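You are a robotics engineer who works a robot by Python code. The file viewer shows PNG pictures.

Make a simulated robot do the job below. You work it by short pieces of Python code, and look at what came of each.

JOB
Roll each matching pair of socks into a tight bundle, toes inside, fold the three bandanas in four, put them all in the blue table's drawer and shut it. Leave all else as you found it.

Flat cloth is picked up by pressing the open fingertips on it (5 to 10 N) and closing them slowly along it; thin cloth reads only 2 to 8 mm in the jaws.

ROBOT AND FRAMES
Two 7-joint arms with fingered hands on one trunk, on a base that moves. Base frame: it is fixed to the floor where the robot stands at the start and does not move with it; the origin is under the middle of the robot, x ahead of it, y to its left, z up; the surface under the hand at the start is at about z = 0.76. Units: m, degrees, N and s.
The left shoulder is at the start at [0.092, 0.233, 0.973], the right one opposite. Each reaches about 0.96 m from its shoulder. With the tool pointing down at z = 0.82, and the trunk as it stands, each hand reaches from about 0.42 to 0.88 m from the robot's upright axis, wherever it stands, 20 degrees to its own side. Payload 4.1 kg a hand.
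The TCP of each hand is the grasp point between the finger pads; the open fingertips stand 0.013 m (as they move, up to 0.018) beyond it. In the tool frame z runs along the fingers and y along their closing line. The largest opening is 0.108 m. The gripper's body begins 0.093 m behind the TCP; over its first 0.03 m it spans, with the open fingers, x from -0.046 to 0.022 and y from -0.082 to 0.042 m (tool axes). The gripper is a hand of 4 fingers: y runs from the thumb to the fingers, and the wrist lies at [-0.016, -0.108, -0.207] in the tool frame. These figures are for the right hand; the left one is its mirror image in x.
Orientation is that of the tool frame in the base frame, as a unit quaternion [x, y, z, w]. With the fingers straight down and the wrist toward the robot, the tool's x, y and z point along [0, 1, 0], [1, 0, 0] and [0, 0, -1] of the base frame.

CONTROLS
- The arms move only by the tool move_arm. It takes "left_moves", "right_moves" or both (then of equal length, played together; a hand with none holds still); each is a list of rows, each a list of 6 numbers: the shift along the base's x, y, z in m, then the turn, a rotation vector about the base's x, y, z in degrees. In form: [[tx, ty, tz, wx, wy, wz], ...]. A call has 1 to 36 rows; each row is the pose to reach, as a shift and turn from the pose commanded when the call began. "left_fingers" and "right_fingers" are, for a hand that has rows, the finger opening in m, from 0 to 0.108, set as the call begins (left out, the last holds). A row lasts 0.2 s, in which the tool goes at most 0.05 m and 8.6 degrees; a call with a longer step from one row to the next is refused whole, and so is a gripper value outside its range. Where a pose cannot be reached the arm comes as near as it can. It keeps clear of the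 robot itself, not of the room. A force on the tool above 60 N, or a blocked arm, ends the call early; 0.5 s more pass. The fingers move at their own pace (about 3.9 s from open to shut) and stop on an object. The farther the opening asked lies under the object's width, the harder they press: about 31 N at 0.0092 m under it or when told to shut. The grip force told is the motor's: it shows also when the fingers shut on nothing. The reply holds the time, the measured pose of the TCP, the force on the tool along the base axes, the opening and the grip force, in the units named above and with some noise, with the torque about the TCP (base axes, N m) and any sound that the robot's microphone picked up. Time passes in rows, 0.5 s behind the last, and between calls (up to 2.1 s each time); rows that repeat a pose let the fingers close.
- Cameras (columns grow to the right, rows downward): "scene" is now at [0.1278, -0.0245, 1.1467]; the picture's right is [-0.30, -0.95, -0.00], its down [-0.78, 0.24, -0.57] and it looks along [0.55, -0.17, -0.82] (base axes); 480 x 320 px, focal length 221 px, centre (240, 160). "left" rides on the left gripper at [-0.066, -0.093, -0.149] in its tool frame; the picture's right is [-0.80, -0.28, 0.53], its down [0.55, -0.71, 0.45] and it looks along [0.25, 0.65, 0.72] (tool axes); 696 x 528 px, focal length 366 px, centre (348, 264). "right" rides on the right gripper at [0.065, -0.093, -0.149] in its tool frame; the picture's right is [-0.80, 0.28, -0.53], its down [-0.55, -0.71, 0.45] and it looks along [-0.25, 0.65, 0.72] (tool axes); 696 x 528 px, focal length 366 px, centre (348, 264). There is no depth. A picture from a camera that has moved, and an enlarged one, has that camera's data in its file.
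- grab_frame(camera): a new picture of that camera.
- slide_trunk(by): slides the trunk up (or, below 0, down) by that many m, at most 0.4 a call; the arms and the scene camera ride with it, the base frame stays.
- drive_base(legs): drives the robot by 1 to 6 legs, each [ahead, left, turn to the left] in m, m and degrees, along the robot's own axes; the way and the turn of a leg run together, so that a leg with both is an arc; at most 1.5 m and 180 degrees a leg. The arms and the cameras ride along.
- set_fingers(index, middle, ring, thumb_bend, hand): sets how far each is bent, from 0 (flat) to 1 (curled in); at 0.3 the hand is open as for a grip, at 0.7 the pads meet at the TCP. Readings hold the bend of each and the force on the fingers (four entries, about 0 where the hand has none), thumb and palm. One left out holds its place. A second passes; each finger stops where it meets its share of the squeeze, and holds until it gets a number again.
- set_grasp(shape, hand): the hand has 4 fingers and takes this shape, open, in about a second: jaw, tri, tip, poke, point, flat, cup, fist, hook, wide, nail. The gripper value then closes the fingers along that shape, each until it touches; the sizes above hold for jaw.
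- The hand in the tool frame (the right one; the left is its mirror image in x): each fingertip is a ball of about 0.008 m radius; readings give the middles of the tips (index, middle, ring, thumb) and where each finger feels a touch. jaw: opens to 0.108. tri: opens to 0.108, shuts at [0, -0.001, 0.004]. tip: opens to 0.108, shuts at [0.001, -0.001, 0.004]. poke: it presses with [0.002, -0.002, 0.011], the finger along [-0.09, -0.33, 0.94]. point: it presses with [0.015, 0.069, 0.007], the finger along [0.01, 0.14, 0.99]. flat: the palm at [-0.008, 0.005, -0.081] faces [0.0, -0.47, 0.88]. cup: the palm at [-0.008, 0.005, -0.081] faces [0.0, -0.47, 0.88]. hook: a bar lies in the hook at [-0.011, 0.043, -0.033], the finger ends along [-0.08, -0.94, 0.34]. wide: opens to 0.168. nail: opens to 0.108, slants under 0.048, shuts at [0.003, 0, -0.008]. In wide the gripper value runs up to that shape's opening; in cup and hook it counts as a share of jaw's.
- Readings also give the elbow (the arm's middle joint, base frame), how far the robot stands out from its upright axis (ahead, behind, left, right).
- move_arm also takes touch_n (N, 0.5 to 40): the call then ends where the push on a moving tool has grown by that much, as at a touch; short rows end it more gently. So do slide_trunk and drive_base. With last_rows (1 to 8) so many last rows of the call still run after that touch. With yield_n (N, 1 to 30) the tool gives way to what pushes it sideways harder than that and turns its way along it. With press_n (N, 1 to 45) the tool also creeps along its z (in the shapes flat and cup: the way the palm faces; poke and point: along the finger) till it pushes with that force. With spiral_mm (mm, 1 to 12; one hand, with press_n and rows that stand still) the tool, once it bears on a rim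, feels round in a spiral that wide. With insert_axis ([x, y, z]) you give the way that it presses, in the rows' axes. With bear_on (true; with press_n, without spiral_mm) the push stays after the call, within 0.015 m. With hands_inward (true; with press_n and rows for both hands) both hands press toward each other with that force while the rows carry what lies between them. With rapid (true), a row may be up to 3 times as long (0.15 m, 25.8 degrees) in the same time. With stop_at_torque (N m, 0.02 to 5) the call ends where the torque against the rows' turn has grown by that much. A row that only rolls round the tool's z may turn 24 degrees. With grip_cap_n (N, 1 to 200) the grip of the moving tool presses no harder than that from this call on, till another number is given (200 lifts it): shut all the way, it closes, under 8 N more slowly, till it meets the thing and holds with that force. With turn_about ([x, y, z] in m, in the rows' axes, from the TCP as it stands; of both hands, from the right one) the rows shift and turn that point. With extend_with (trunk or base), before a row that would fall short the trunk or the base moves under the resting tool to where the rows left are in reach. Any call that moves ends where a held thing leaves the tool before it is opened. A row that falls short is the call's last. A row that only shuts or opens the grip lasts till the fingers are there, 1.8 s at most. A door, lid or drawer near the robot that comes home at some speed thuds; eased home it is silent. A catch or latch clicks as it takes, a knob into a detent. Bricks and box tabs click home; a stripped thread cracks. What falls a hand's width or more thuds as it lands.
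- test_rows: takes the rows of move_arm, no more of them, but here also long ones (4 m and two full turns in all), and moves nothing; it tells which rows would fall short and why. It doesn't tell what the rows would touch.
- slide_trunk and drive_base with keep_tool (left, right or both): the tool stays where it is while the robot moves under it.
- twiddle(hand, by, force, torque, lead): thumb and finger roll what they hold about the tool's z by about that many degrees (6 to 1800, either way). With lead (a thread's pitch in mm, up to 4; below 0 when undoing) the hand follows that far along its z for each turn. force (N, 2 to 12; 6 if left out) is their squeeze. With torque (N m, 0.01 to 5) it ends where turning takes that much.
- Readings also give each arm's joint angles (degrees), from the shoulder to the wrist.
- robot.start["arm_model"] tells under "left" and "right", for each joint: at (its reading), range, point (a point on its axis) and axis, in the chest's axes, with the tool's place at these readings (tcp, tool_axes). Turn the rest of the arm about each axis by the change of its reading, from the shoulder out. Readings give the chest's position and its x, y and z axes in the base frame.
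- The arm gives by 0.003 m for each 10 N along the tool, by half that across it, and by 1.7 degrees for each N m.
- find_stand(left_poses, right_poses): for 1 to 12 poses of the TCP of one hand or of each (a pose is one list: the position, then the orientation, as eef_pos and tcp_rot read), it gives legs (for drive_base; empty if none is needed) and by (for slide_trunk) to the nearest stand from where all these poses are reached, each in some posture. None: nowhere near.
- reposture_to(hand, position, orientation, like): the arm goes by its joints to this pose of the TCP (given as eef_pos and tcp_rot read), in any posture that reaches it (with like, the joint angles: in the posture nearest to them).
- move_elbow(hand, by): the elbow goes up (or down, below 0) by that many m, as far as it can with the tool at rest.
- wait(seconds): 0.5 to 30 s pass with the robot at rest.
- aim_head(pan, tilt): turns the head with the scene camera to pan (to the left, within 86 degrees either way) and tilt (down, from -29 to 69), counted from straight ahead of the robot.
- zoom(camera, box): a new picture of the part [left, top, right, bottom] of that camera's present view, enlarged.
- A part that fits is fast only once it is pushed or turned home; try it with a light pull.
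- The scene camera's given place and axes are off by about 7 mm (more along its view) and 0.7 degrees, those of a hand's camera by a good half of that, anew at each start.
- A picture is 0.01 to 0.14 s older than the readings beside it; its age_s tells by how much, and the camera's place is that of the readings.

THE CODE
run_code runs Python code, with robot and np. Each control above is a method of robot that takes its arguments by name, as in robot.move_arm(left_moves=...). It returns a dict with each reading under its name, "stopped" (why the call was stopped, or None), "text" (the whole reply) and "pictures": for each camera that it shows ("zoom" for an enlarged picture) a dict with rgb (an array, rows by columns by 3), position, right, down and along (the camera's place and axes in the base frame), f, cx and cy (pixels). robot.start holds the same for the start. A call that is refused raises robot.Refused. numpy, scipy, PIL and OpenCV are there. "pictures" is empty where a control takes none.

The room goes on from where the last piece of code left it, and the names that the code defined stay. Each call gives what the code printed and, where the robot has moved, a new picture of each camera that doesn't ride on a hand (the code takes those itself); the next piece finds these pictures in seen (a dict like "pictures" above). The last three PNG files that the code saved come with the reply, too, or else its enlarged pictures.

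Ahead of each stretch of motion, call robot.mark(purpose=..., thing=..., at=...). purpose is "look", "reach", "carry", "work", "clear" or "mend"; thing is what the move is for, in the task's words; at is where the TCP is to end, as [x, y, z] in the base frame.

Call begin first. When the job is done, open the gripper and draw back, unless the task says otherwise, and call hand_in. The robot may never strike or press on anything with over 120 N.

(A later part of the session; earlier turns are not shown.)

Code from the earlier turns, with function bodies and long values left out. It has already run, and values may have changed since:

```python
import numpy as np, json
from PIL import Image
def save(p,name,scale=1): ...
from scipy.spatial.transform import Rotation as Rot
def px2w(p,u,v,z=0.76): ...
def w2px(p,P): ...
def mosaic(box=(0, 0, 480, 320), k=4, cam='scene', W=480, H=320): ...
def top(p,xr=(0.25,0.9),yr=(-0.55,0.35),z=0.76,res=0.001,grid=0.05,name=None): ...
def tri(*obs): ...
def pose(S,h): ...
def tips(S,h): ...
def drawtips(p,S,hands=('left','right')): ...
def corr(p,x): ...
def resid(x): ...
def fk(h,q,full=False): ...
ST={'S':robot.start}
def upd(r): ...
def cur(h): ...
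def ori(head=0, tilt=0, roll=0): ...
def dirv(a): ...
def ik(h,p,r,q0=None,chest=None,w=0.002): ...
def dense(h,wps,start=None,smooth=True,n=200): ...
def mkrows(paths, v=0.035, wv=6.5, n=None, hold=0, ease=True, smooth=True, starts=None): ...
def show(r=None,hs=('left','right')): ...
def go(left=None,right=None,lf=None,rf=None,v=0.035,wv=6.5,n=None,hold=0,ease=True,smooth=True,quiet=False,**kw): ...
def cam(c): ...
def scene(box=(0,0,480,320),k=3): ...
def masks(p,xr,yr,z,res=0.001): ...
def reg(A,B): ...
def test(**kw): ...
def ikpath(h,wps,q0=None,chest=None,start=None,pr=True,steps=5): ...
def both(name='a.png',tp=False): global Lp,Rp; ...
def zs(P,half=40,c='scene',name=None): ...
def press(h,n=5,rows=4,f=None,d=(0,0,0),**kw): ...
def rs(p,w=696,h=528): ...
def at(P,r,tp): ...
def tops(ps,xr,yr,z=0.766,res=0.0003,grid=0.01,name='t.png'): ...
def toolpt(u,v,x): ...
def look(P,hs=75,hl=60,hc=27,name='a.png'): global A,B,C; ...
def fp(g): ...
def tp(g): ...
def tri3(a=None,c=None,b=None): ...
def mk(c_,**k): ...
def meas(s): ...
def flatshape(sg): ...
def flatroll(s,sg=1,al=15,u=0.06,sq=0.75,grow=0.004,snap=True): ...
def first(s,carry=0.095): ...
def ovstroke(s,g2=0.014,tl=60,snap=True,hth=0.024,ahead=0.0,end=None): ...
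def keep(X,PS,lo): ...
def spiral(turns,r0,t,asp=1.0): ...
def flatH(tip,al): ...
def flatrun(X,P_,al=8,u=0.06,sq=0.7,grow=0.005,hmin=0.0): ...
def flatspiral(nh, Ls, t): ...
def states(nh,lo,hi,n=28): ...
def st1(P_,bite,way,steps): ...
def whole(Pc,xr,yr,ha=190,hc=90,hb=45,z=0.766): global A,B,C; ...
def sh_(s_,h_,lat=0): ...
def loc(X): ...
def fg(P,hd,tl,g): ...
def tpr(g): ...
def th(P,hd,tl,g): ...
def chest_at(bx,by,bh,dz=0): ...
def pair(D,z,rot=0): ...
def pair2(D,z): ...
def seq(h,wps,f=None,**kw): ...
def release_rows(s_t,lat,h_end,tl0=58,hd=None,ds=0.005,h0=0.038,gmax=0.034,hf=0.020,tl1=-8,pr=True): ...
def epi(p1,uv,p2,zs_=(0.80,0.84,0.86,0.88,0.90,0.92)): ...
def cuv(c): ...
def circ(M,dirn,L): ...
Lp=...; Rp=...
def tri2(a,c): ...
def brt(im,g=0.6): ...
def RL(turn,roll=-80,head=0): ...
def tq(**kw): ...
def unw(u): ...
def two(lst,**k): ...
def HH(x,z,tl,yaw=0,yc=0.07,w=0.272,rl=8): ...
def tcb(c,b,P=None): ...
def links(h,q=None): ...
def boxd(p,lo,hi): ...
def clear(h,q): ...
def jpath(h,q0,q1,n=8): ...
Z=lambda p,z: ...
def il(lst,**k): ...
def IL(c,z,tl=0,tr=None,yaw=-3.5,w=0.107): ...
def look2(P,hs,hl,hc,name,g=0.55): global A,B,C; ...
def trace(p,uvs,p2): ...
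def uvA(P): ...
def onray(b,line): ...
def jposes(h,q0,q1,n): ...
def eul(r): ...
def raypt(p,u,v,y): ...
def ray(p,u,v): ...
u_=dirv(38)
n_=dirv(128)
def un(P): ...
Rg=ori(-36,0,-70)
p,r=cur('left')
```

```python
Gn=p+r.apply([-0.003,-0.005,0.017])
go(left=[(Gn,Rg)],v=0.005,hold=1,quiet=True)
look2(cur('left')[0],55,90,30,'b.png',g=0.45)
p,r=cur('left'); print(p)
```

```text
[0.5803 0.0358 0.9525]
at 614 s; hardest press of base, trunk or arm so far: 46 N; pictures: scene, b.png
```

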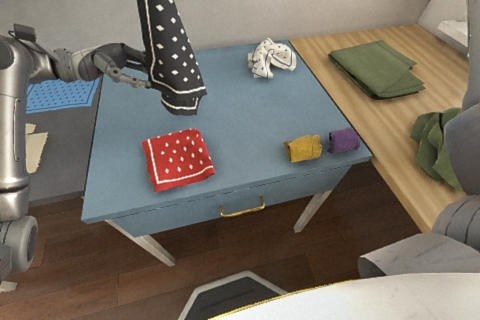

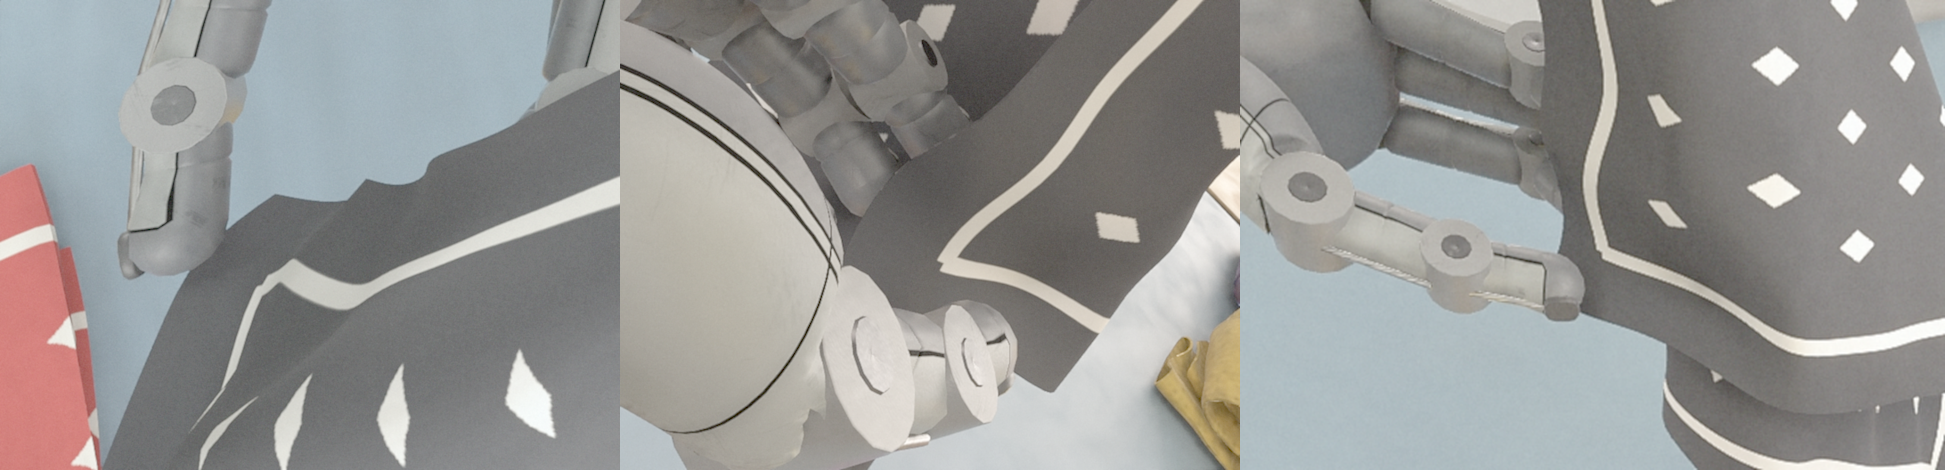

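```python
P,e=tri3(c=(940,266),b=(1599,253)); print(r.inv().apply(P-p))
go(left=[(p+r.apply([-0.002,0.002,0.005]),Rg)],lf=0.0,n=2,hold=6,grip_cap_n=15,quiet=True)
print(ST['S']['left_fingertips'])
YB=0.0
wl=[((0.61,0.09,1.04),ori(-20,-5,-45)),((0.605,YB+0.13,1.11),ori(0,-8,-5))]
wr=[((0.615,-0.08,1.19),ori(22,-10,0)),((0.605,YB-0.13,1.11),ori(0,-8,5))]
tx=tq(left=wl,right=wr); print(tx[:200]); ikpath('left',wl,steps=2)
if 'every row' in tx and ST['S']['left_fingertips'][3][1]<-0.006:
    robot.mark(purpose='work',thing='black bandana',at=list(wl[-1][0]))
    go(left=wl,right=wr,v=0.018,wv=5.5,hold=3)
    print(ST['S']['left_fingertips'],ST['S']['left_elbow'])
    both('b.png'); q=zs([0.62,0.0,0.92],90); Image.fromarray(brt(rs(q,1200,800),0.6)).save('s.png')
```

```text
[ 0.0018 -0.004   0.0043]
[[-0.0088, 0.0019, 0.0043], [0.0094, 0.0027, 0.005], [0.0274, -0.0001, -0.0007], [-0.0007, -0.0099, 0.0046]]
every row is in reach
left fingertips at the last pose, as now bent (base frame): [[0.607, 0.121, 1.106], [0.609, 0.139, 1.104], [0.605, 0.159, 1.107], [0.595, 0.129, 1.104]]
right fingertips at the l
l [0.61 0.09 1.04] [-20.  -5. -45.] [ 50  35 -10 114  74 -83  53] err 0.000 0.0 elb [0.36 0.41 0.92]
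l [0.605 0.13  1.11 ] [-0. -8. -5.] [  73   43  -30  120   54 -112   68] err 0.000 0.0 elb [0.41 0.4  1.06]
l p [0.6047 0.1302 1.1098] ori [-0.1 -8.  -5. ] F [0.2, -0.1, -0.5] gap 0.0 grip 14.8 ff [0.0, 0.0, 0.0, 0.0, 0.0, 0.1] q [79, 52, -40, 122, 61, -102, 75]
r p [ 0.6048 -0.1301  1.1104] ori [ 0.2 -8.1  5. ] F [-1.6, 2.3, 1.5] gap 0.0 grip 15.3 ff [0.1, 0.1, 0.1, 0.0, 0.0, 0.1] q [105, 66, -72, 101, -101, 75, -117]
  | left joints allow a turn about the tool's z of: [220.0, -140.0] | right joints allow a turn about the tool's z of: [320.0, -40.0] | hardest press of base, trunk or arm so far: 46 N | stops so far: 2
[[-0.0114, 0.0007, 0.0038], [0.0092, 0.0039, 0.0054], [0.0274, -0.0001, -0.0007], [-0.0017, -0.0078, 0.0034]] [0.384, 0.442, 1.113]
at 623 s; hardest press of base, trunk or arm so far: 46 N; pictures: scene, b.png, s.png
```

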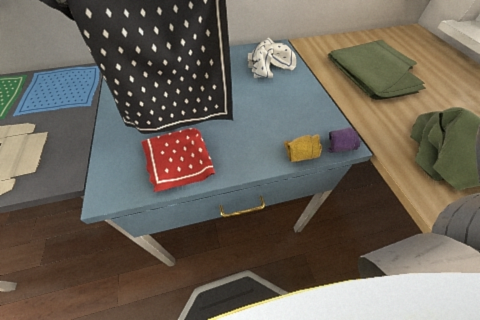

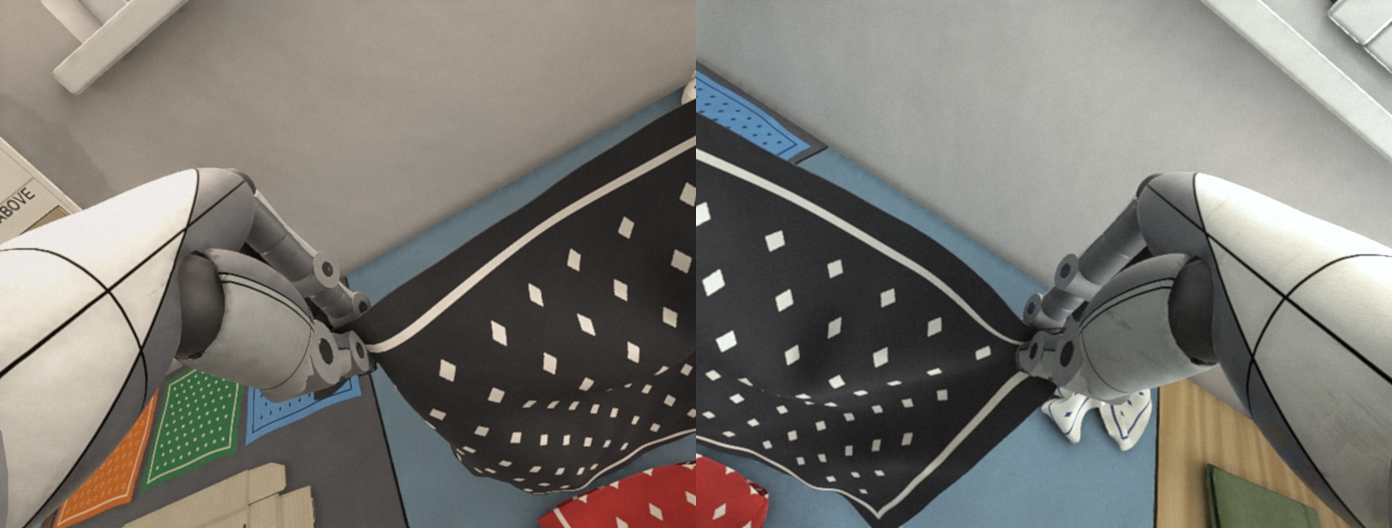

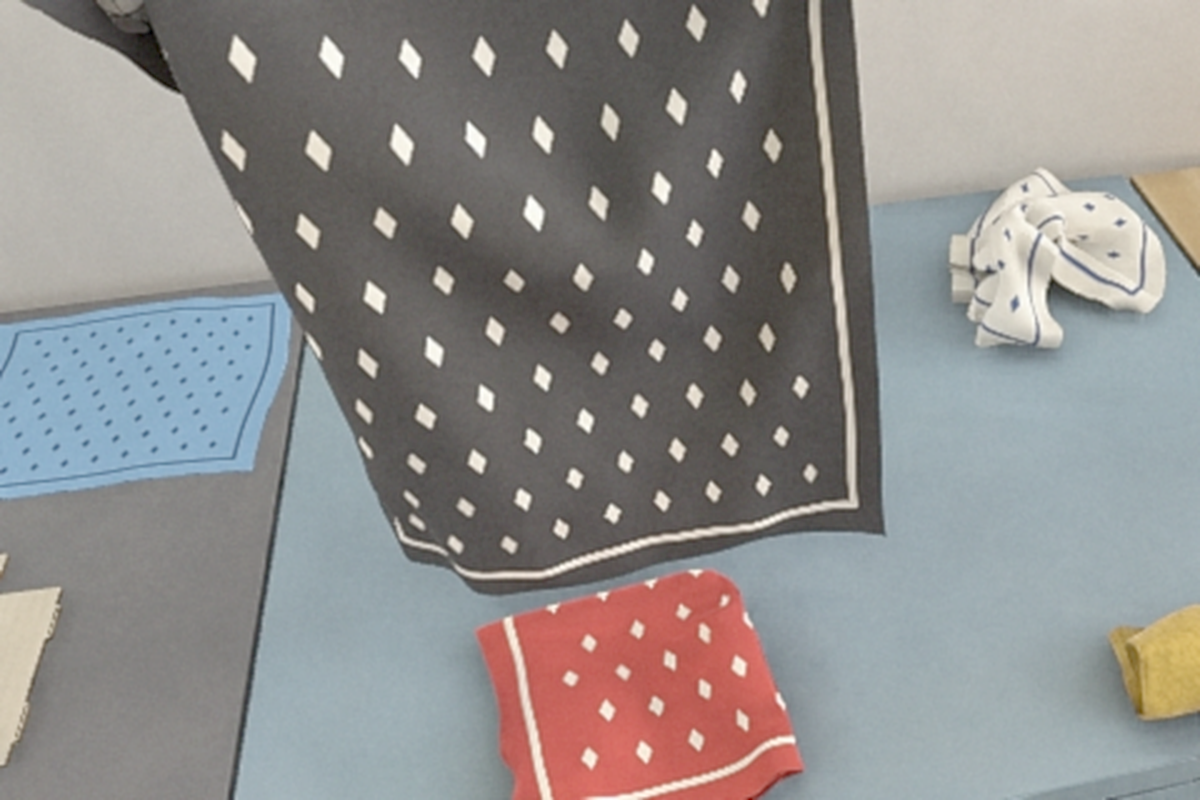

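```python
print(tri((q,853/2.5,503/2.5),(Rp,878-696,516)))
d_=two([(0.615,1.085,-5)],yc=0.0,w=0.284,rl=0)
d_['left']=[(d_['left'][0][0],ori(15,-5,0))]
tx=tq(**d_); print(tx[:200])
if 'every row' in tx:
    go(**d_,v=0.008,wv=3.5,hold=3)
    print(ST['S']['left_fingertips'],ST['S']['left_elbow'])
    both('b.png'); q=zs([0.62,0.0,0.92],90); Image.fromarray(brt(rs(q,1200,800),0.6)).save('s.png')
```

```text
(array([ 0.5664, -0.1292,  0.8126]), [0.0002, 0.0002])
every row is in reach
left fingertips at the last pose, as now bent (base frame): [[0.619, 0.132, 1.081], [0.616, 0.153, 1.08], [0.608, 0.17, 1.085], [0.608, 0.14, 1.08]]
right fingertips at the last 
l p [0.6152 0.1416 1.0847] ori [15.  -5.   0.2] F [-0.3, 0.9, 0.8] gap 0.0 grip 14.8 ff [0.0, 0.0, 0.1, 0.0, 0.0, 0.0] q [88, 54, -56, 119, 64, -106, 90]
r p [ 0.6149 -0.1422  1.0848] ori [ 0.1 -5.2  0.2] F [-1.2, 2.0, 1.2] gap 0.0 grip 14.9 ff [0.0, 0.0, 0.0, 0.1, 0.0, 0.0] q [104, 64, -74, 99, -102, 77, -120]
  | left joints allow a turn about the tool's z of: [230.0, -130.0] | right joints allow a turn about the tool's z of: [330.0, -40.0] | hardest press of base, trunk or arm so far: 46 N | stops so far: 2
[[-0.0114, 0.0007, 0.0038], [0.0096, 0.0022, 0.0049], [0.0274, -0.0001, -0.0007], [-0.0017, -0.0078, 0.0034]] [0.385, 0.43, 1.163]
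at 626 s; hardest press of base, trunk or arm so far: 46 N; pictures: scene, b.png, s.png
```

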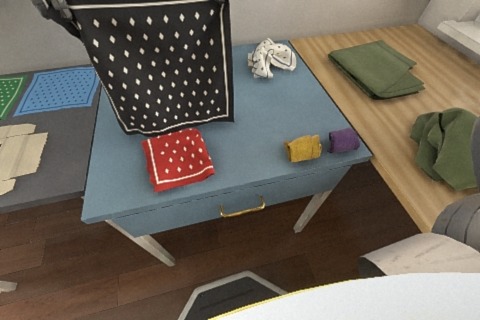

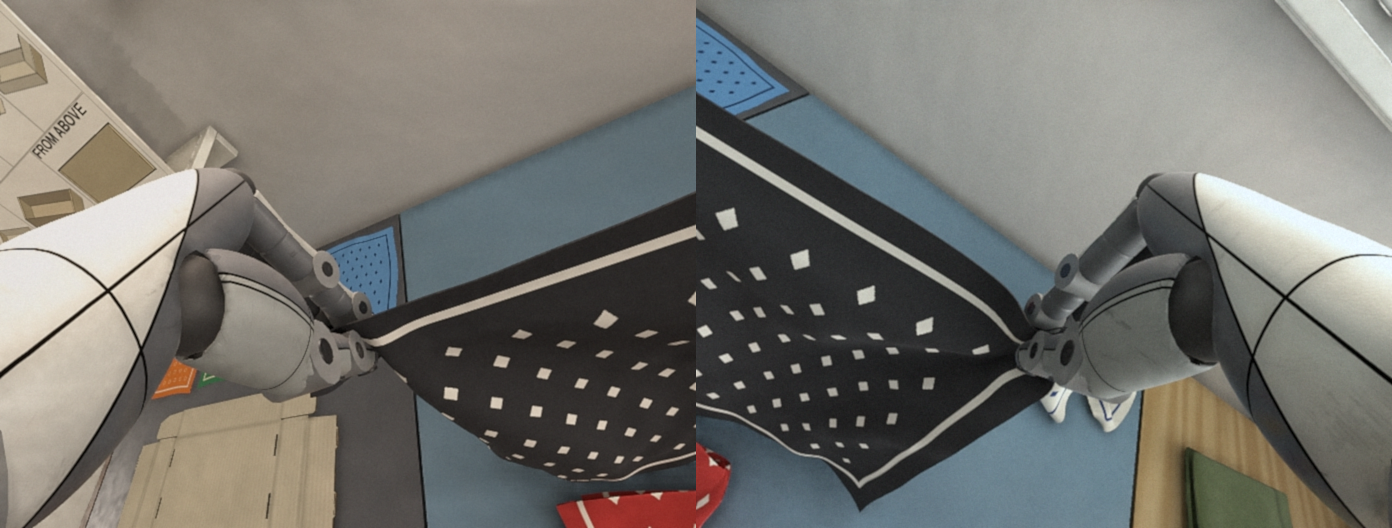

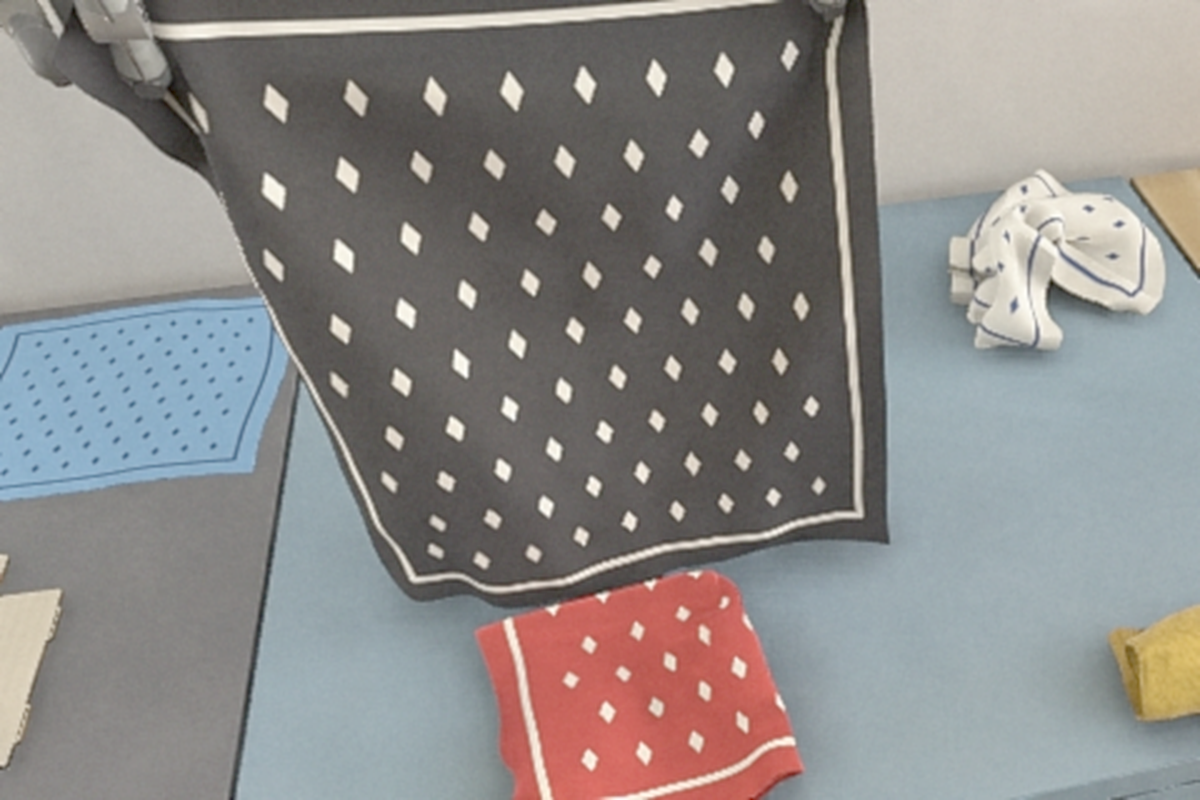

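```python
d_=two([(0.655,1.062,-5),(0.72,1.0,-3),(0.785,0.93,-3),(0.83,0.895,-5)],yc=-0.003,w=0.284,rl=0)
d_['left']=[(p,Rot.from_euler('z',h,degrees=True)*r) for (p,r),h in zip(d_['left'],(12,8,5,3))]
tx=tq(**d_); print(tx[:200])
if 'every row' in tx:
    robot.mark(purpose='work',thing='black bandana',at=list(d_['right'][-1][0]))
    go(**d_,v=0.02,wv=3)
    both('b.png'); q=zs([0.70,0.0,0.80],60); Image.fromarray(brt(rs(q,1440,960),0.6)).save('s.png')
```

```text
every row is in reach
left fingertips at the last pose, as now bent (base frame): [[0.832, 0.129, 0.891], [0.832, 0.15, 0.89], [0.828, 0.168, 0.895], [0.822, 0.139, 0.89]]
right fingertips at the last
l p [0.8296 0.1399 0.895 ] ori [ 2.8 -4.9  0.2] F [0.3, 0.7, -0.1] gap 0.0 grip 14.8 ff [0.0, 0.0, 0.0, 0.1, 0.0, 0.1] q [79, 38, -70, 74, 50, -66, 62]
r p [ 0.8292 -0.1449  0.8944] ori [ 0.1 -4.8 -0.1] F [-0.9, 1.3, -0.5] gap 0.0 grip 14.9 ff [0.0, 0.0, 0.0, 0.1, 0.0, 0.0] q [88, 40, -78, 53, -108, 54, -142]
  | left joints allow a turn about the tool's z of: [70.0, -60.0] | right joints allow a turn about the tool's z of: [60.0, -10.0] | hardest press of base, trunk or arm so far: 46 N | stops so far: 2
at 631 s; hardest press of base, trunk or arm so far: 46 N; pictures: scene, b.png, s.png
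```

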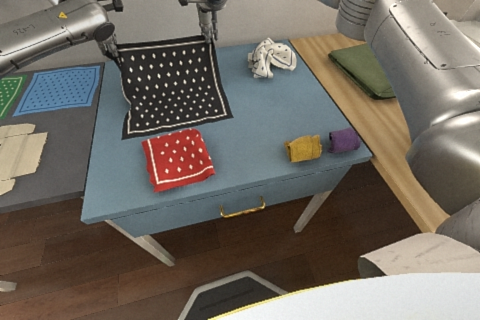

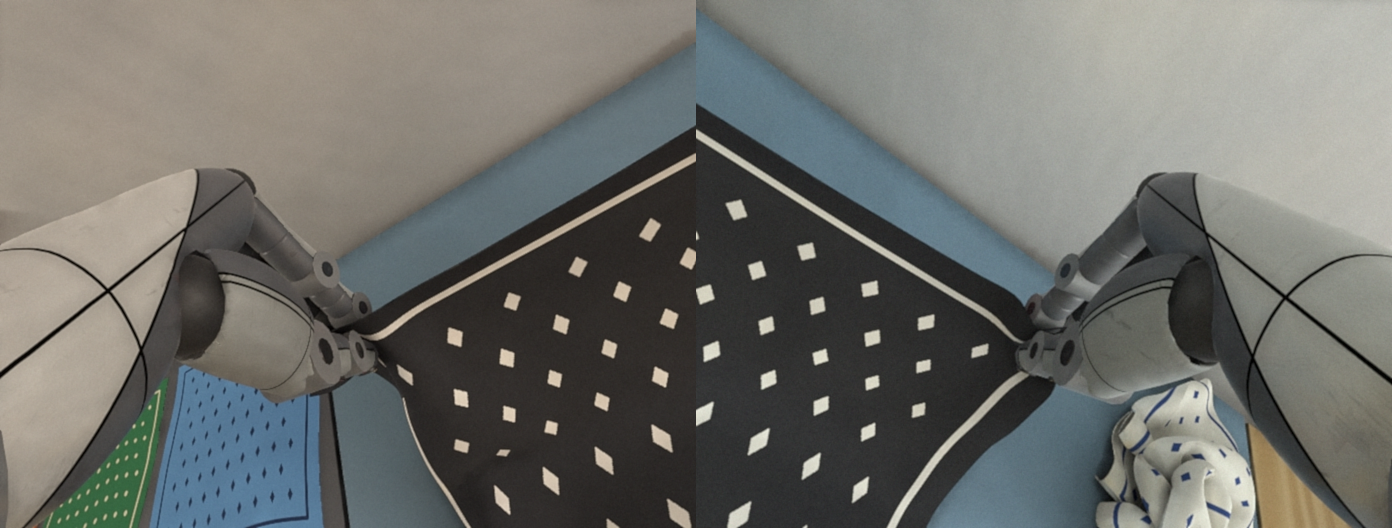

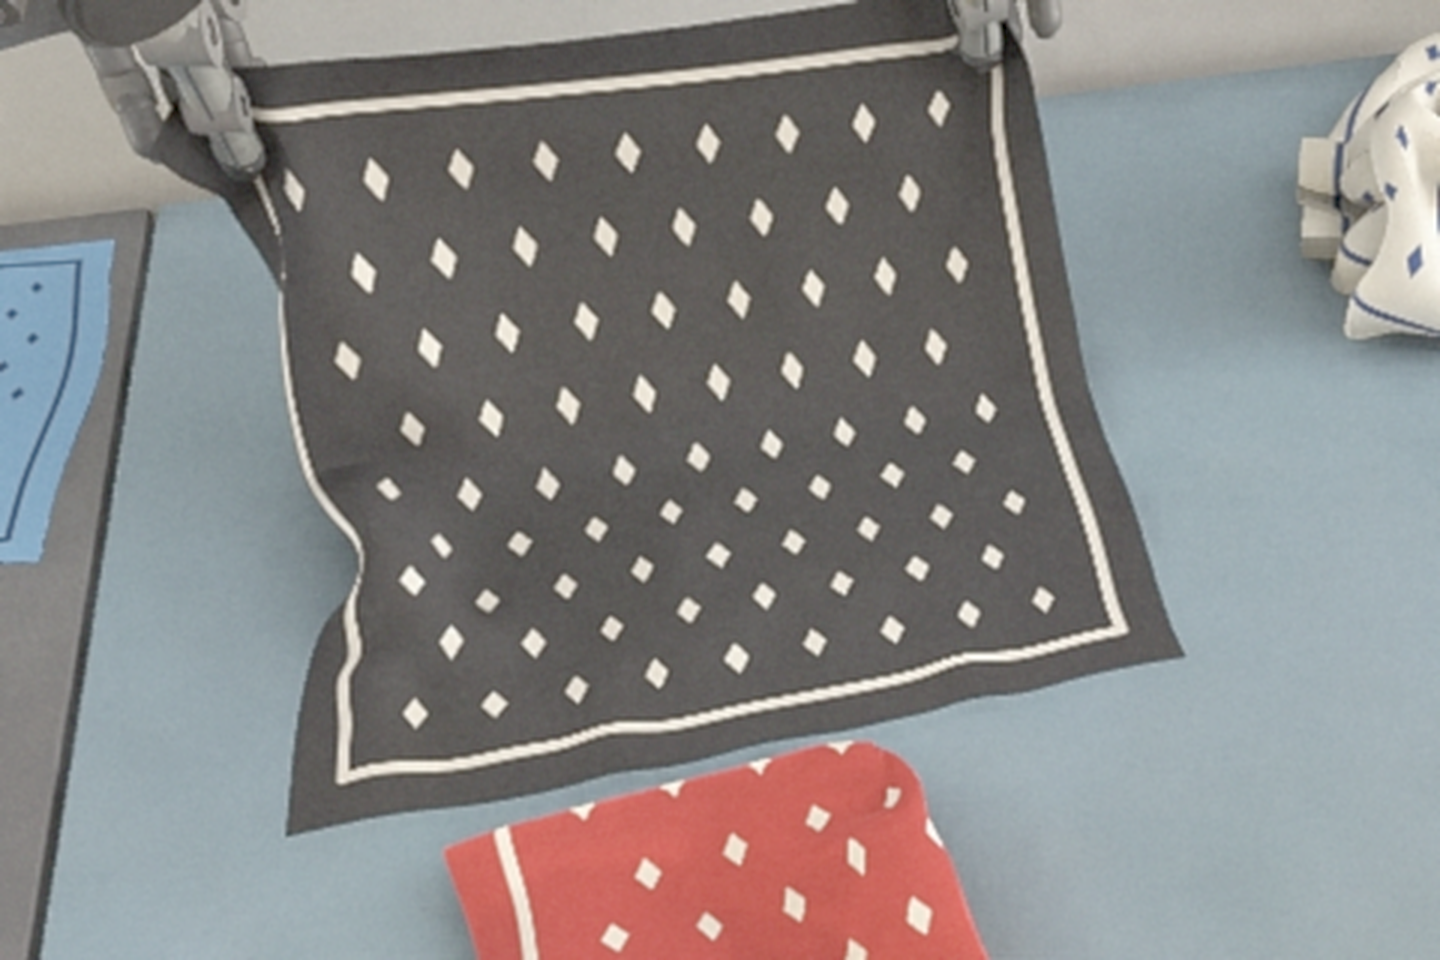

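```python
cL=px2w(q,287/3,836/3,0.762); cR=px2w(q,1185/3,656/3,0.762); cm=px2w(q,740/3,742/3,0.762); print(cL,cR,cm,np.linalg.norm(cL-cR))
for uv in [(414,713),(1043,600),(736,657),(718,554),(697,456)]: print(px2w(q,uv[0]/3,uv[1]/3,0.763))
yaw=np.degrees(np.arctan2(-(cL-cR)[0],(cL-cR)[1])); xb=(cL[0]+cR[0])/2; yb=(cL[1]+cR[1])/2; print(yaw,xb,yb)
```

```text
[0.5958 0.1784 0.762 ] [ 0.5928 -0.1594  0.762 ] [0.596 0.015 0.762] 0.3378051624930557
[0.6445 0.1317 0.763 ]
[ 0.6381 -0.1128  0.763 ]
[0.6403 0.0102 0.763 ]
[0.7015 0.0091 0.763 ]
[0.7659 0.0095 0.763 ]
-0.5093054317592007 0.5942792171965305 0.009504492392221647
at 631 s; hardest press of base, trunk or arm so far: 46 N; pictures: none, as the robot has not moved
```

```python
path=[(0.79,0.888,-15,-0.5),(0.76,0.868,-22,-0.5),(0.716,0.836,-30,-0.5),(0.673,0.805,-35,-0.5),(0.641,0.785,-35,-0.5)]
d_=two(path,yc=0.008,w=0.285,rl=2)
tx=tq(**d_); print(tx[:200])
if 'every row' in tx:
    robot.mark(purpose='work',thing='black bandana (first fold)',at=list(d_['right'][-1][0]))
    go(**d_,v=0.018,wv=4)
    print(ST['S']['left_elbow'],ST['S']['right_elbow'])
    both('b.png'); q=zs([0.69,0.0,0.77],55); Image.fromarray(brt(rs(q,1440,960),0.6)).save('s.png')
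```

```text
every row is in reach
left fingertips at the last pose, as now bent (base frame): [[0.645, 0.139, 0.783], [0.647, 0.16, 0.782], [0.643, 0.178, 0.784], [0.638, 0.149, 0.777]]
right fingertips at the la
l p [0.6426 0.1503 0.7848] ori [ -0.2 -35.   -2.6] F [-0.3, 0.3, 1.2] gap 0.0 grip 14.9 ff [0.1, 0.1, 0.1, 0.0, 0.0, 0.0] q [44, 50, -72, 115, -18, -69, 96]
r p [ 0.6407 -0.1336  0.786 ] ori [ -0.8 -34.7   1.9] F [-1.2, 2.7, 2.0] gap 0.0 grip 14.6 ff [0.1, 0.1, 0.0, 0.1, 0.1, 0.1] q [114, 19, -146, 114, -164, 75, -13]
  | left joints allow a turn about the tool's z of: [350.0, -110.0] | right joints allow a turn about the tool's z of: [280.0, 0.0] | hardest press of base, trunk or arm so far: 46 N | stops so far: 2
[0.295, 0.482, 0.907] [0.4199, -0.182, 1.231]
at 636 s; hardest press of base, trunk or arm so far: 46 N; pictures: scene, b.png, s.png
```

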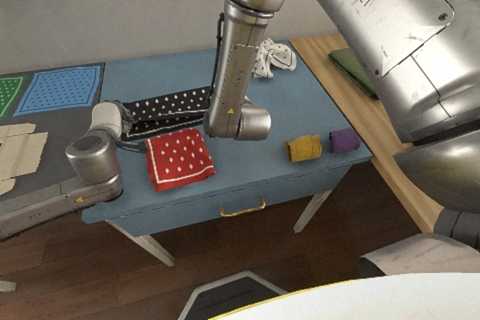

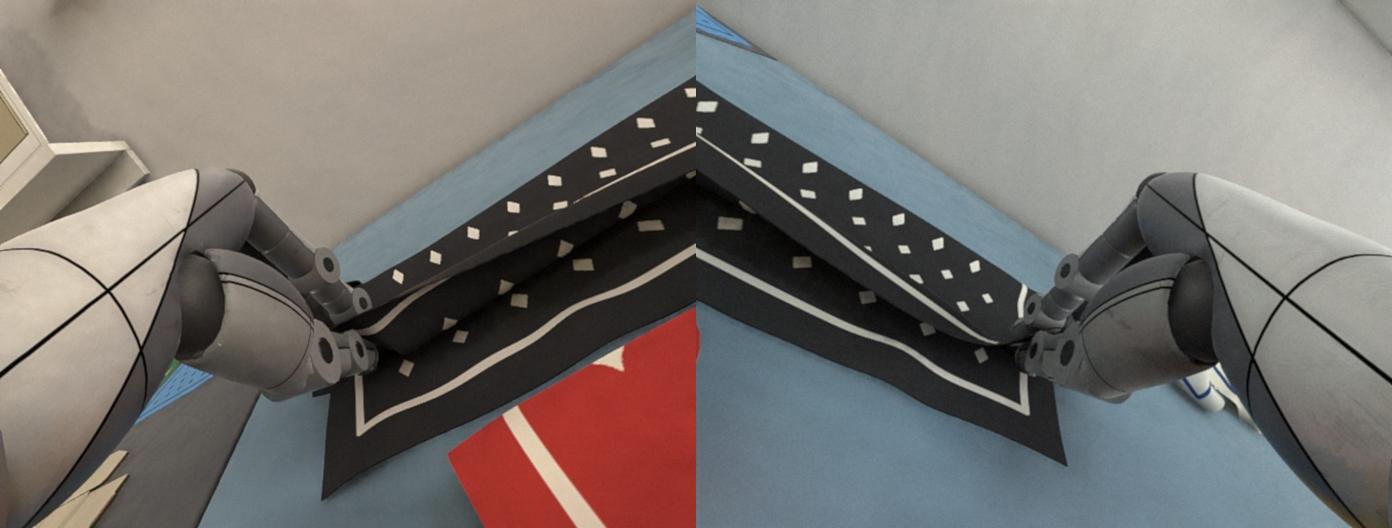

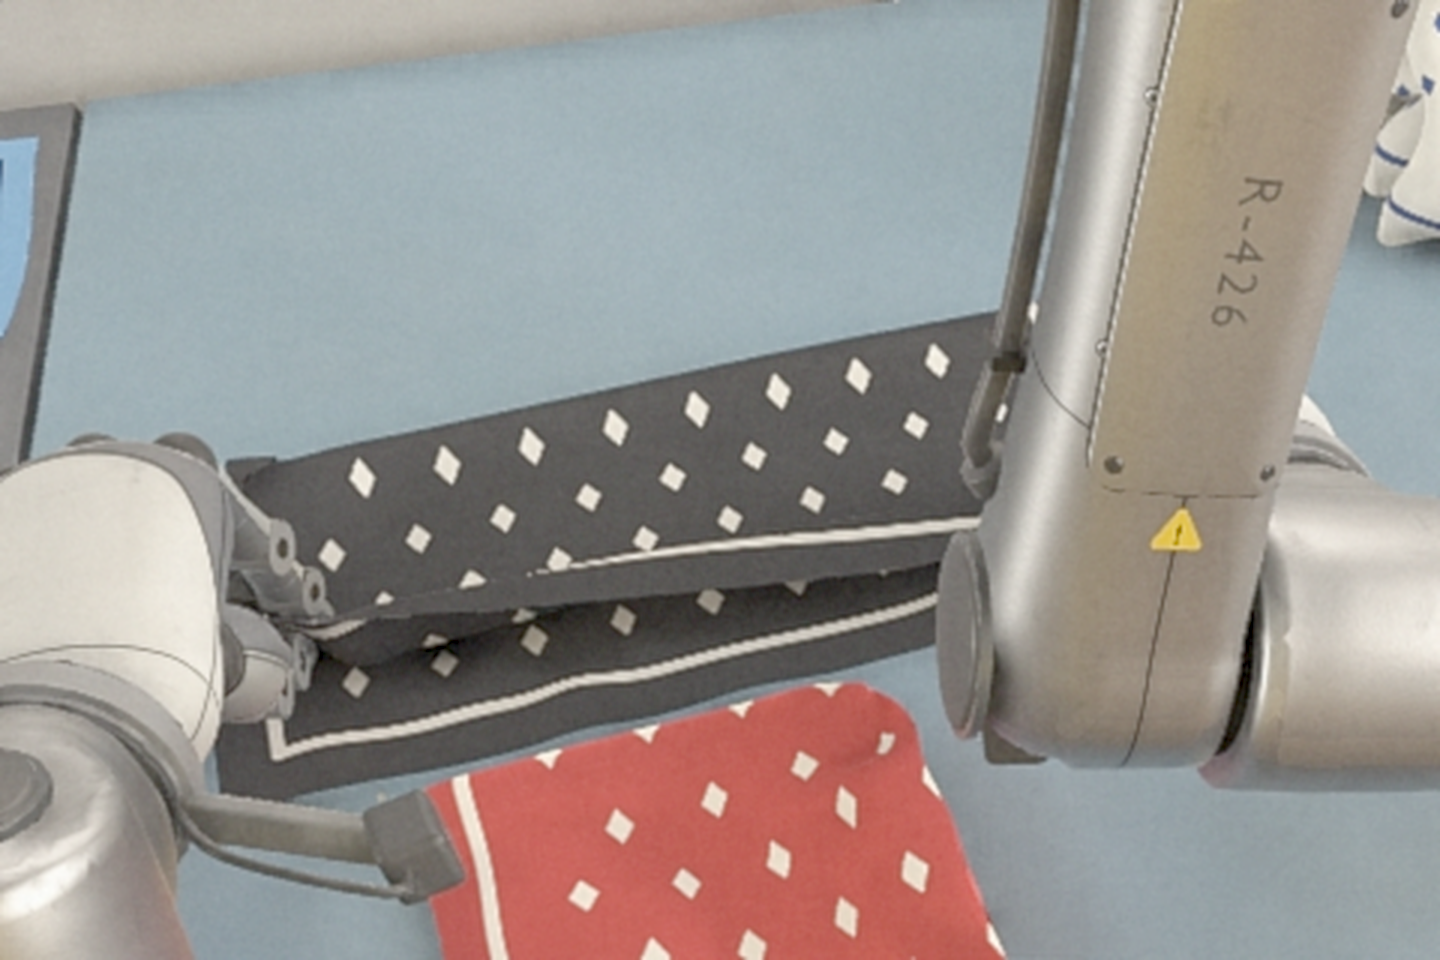

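```python
for uv in [(330,555),(502,517),(672,477),(916,425),(697,409),(730,518),(690,372)]: print(uv,px2w(q,uv[0]/3,uv[1]/3,0.765))
print(tri((q,697/3,409/3),(Lp,598,152)),tri((q,672/3,477/3),(Lp,607,173)),tri((q,697/3,409/3),(Lp,645,123)),tri((q,672/3,477/3),(Lp,659,143)))
```

```text
(330, 555) [0.695 0.141 0.765]
(502, 517) [0.6981 0.0799 0.765 ]
(672, 477) [0.7026 0.0172 0.765 ]
(916, 425) [ 0.7063 -0.0765  0.765 ]
(697, 409) [0.7388 0.003  0.765 ]
(730, 518) [ 0.6744 -0.0005  0.765 ]
(690, 372) [0.7616 0.0027 0.765 ]
(array([ 0.6979, -0.0031,  0.7884]), [0.0082, 0.0082]) (array([0.6661, 0.0112, 0.7875]), [0.0071, 0.0071]) (array([ 0.6679, -0.0065,  0.8046]), [0.0143, 0.0143]) (array([0.6383, 0.0077, 0.8038]), [0.0126, 0.0126])
at 636 s; hardest press of base, trunk or arm so far: 46 N; pictures: none, as the robot has not moved
```

```python
robot.mark(purpose='clear',thing='black bandana',at=[0.61,-0.135,0.87])
d_=two([(0.635,0.786,-35,-0.5)],yc=0.008,w=0.285,rl=2)
go(**d_,lf=0.022,rf=0.022,n=2,hold=3,quiet=True)
d_=two([(0.607,0.797,-29,-0.5),(0.595,0.83,-15,-0.5)],yc=0.008,w=0.29,rl=2)
d_['left']+=[((0.65,0.12,0.885),ori(-35,-3,0))]; d_['right']+=[((0.60,-0.11,0.885),ori(30,-3,0))]
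tx=tq(**d_); print(tx[:200]); ikpath('left',d_['left'],steps=2)
if 'every row' in tx:
    go(**d_,v=0.02,wv=6)
    print(ST['S']['left_elbow'],ST['S']['right_elbow'])
    both('b.png'); q=zs([0.69,0.0,0.77],55); Image.fromarray(brt(rs(q,1440,960),0.6)).save('s.png')
    tops([q,Lp,Rp],(0.56,0.80),(-0.20,0.22),z=0.764,res=0.0007,grid=0.02,name='t.png')
```

```text
every row is in reach
left fingertips at the last pose, as now bent (base frame): [[0.661, 0.101, 0.882], [0.671, 0.116, 0.882], [0.682, 0.131, 0.886], [0.635, 0.132, 0.881]]
right fingertips at the l
l [0.6083 0.153  0.797 ] [ -1. -29.  -2.] [ 45  52 -72 123  -9 -75  93] err 0.000 0.0 elb [0.3  0.49 0.92]
l [0.5963 0.153  0.83  ] [ -1. -15.  -2.] [ 53  55 -68 128  17 -81  87] err 0.000 0.0 elb [0.32 0.5  0.97]
l [0.65  0.12  0.885] [-35.  -3.   0.] [ 69  56 -64 113  60 -59  41] err 0.000 0.0 elb [0.36 0.48 1.06]
l p [0.6503 0.1194 0.8857] ori [-35.1  -3.   -0.1] F [-0.5, 1.1, 0.0] gap 0.0231 grip 0.0 ff [0.0, 0.0, 0.0, 0.0, 0.0, 0.0] q [71, 58, -68, 114, 61, -56, 43]
r p [ 0.6003 -0.1102  0.8848] ori [30.2 -3.2  0.5] F [-0.1, 2.2, -0.9] gap 0.0225 grip 0.1 ff [0.0, 0.0, 0.1, 0.0, 0.1, 0.1] q [134, 38, -146, 106, -135, 4, -72]
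  | left joints allow a turn about the tool's z of: [190.0, -140.0] | right joints allow a turn about the tool's z of: [360.0, -100.0] | hardest press of base, trunk or arm so far: 46 N | stops so far: 2
[0.357, 0.479, 1.072] [0.339, -0.272, 1.367]
at 640 s; hardest press of base, trunk or arm so far: 46 N; pictures: scene, b.png, s.png, t.png
```

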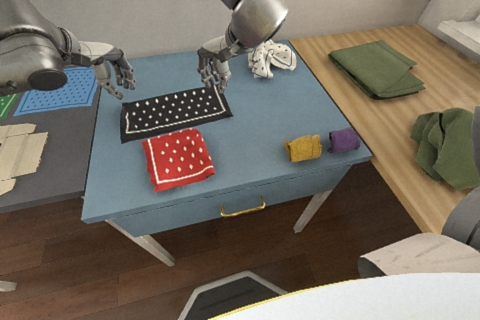

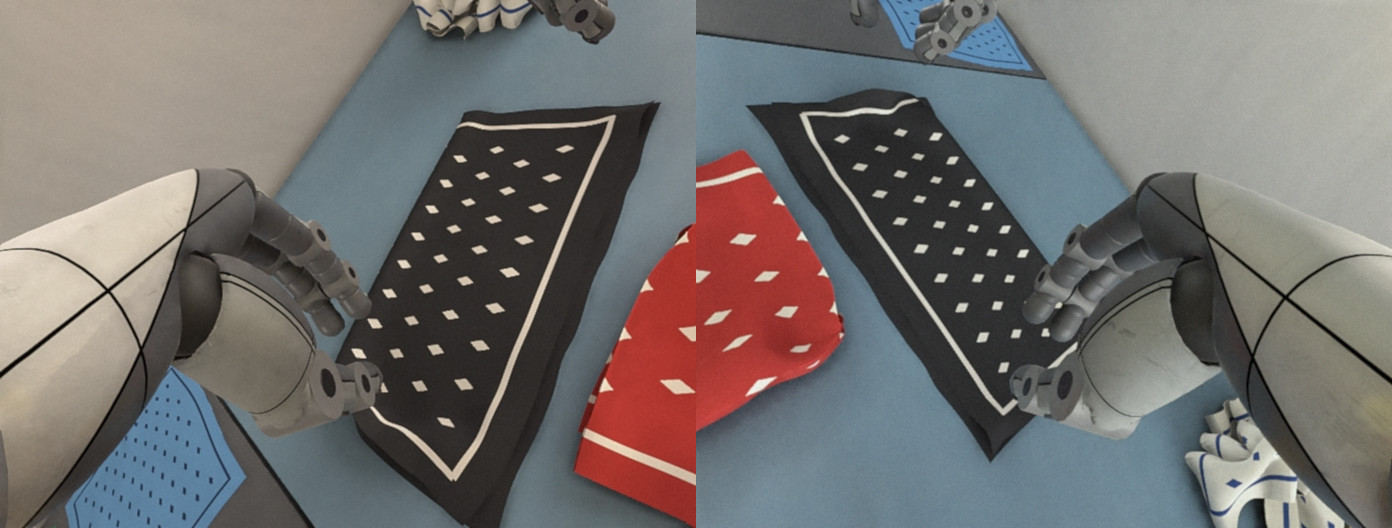

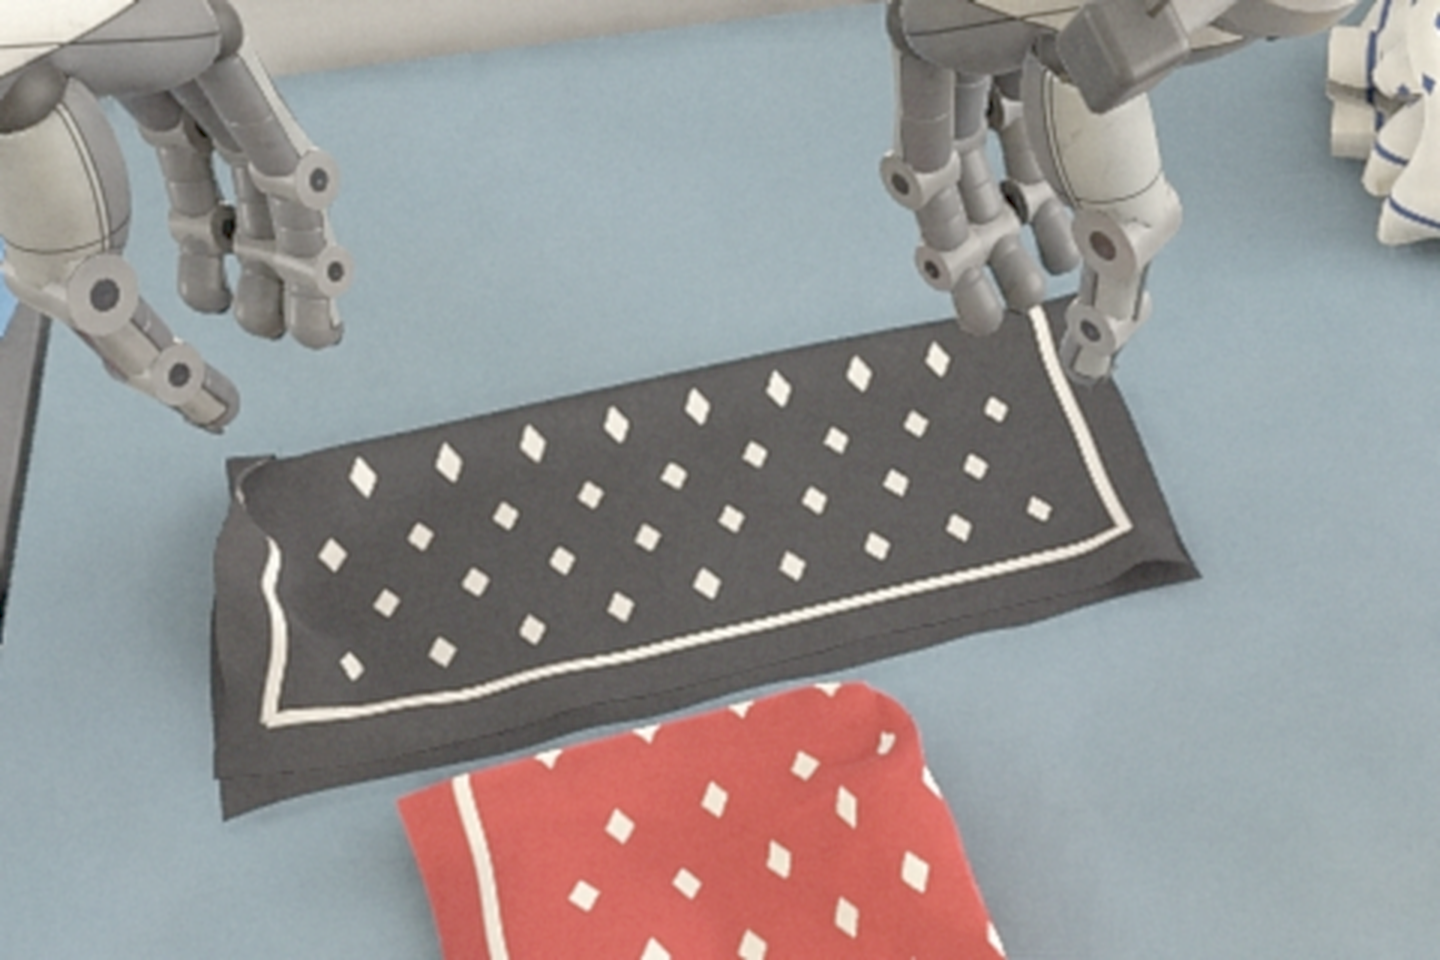

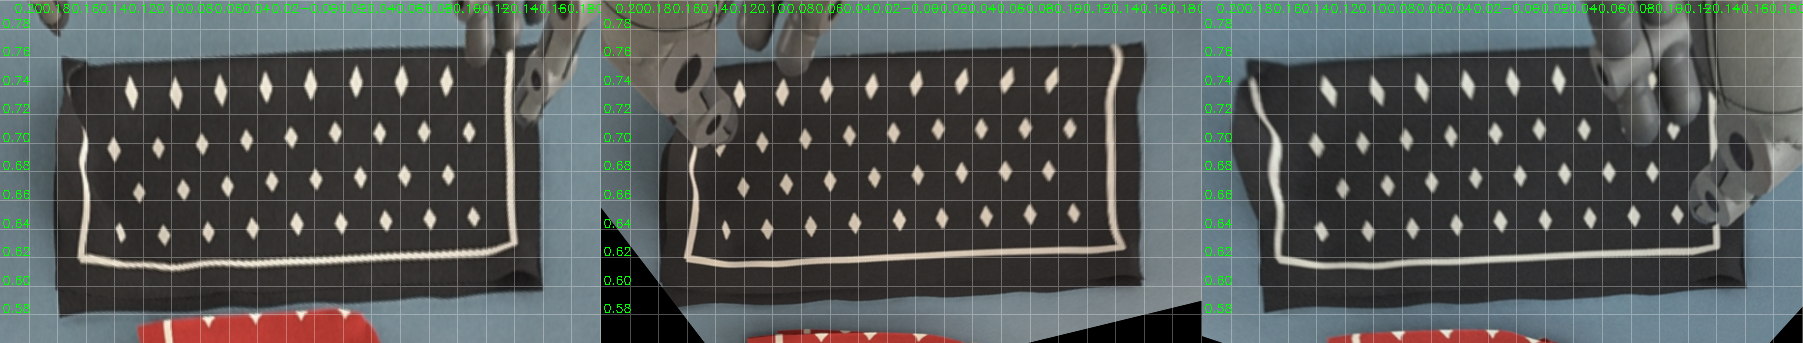

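```python
qq=zs([0.45,-0.17,0.77],45); top(qq,xr=(0.34,0.60),yr=(-0.40,0.02),z=0.775,res=0.0005,name='t.png',grid=0.02)
PLf=np.array([0.734,0.017,0.0]); PRn=np.array([0.627,0.012,0.0])
wl=[((0.715,0.045,0.85),ori(-75,-2,0)),(Z(PLf,0.80),ori(-87.5,-1,0)),(Z(PLf,0.7755),ori(-87.5,-1,0))]
wr=[((0.615,-0.025,0.85),ori(75,-2,0)),(Z(PRn,0.80),ori(92.5,-1,0)),(Z(PRn,0.7755),ori(92.5,-1,0))]
tx=tq(left=wl,right=wr); print(tx[:200])
if 'every row' in tx:
    robot.mark(purpose='reach',thing='black bandana (middle line)',at=list(Z(PRn,0.774)))
    go(left=wl,right=wr,lf=0.06,rf=0.06,v=0.022,wv=6)
    S=ST['S']; print(S['left_elbow'],S['right_elbow']); print(tips(S,'left'),tips(S,'right'))
    q=zs([0.68,0.01,0.78],50); Image.fromarray(brt(rs(q,1200,800),0.6)).save('s.png')
```

```text
every row is in reach
left fingertips at the last pose, as now bent (base frame): [[0.726, -0.002, 0.771], [0.744, -0.002, 0.772], [0.763, -0.001, 0.776], [0.734, 0.037, 0.772]]
right fingertips at th
l p [0.7344 0.017  0.7751] ori [-87.6  -1.2   0.2] F [-0.8, 1.1, 0.9] gap 0.0582 grip 0.1 ff [0.0, 0.0, 0.0, 0.1, 0.0, 0.1] q [75, 25, -62, 55, 104, -65, -52]
r p [0.6271 0.0111 0.7754] ori [92.4 -0.9  0.1] F [0.1, 1.9, -0.9] gap 0.0574 grip 0.0 ff [0.1, 0.0, 0.0, 0.0, 0.1, 0.0] q [112, 20, -137, 70, -158, -39, -97]
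  | left joints allow a turn about the tool's z of: [10.0, -80.0] | right joints allow a turn about the tool's z of: [130.0, -50.0] | hardest press of base, trunk or arm so far: 46 N | stops so far: 2
[0.435, 0.285, 1.02] [0.424, -0.193, 1.222]
[[ 0.7268 -0.0209  0.7721]
 [ 0.7455 -0.0208  0.772 ]
 [ 0.7642 -0.02    0.7746]
 [ 0.7369  0.0552  0.7714]] [[ 0.6176  0.0484  0.7721]
 [ 0.6352  0.049   0.7719]
 [ 0.6522  0.0495  0.7753]
 [ 0.6325 -0.0263  0.7718]]
at 644 s; hardest press of base, trunk or arm so far: 46 N; pictures: scene, t.png, s.png
```

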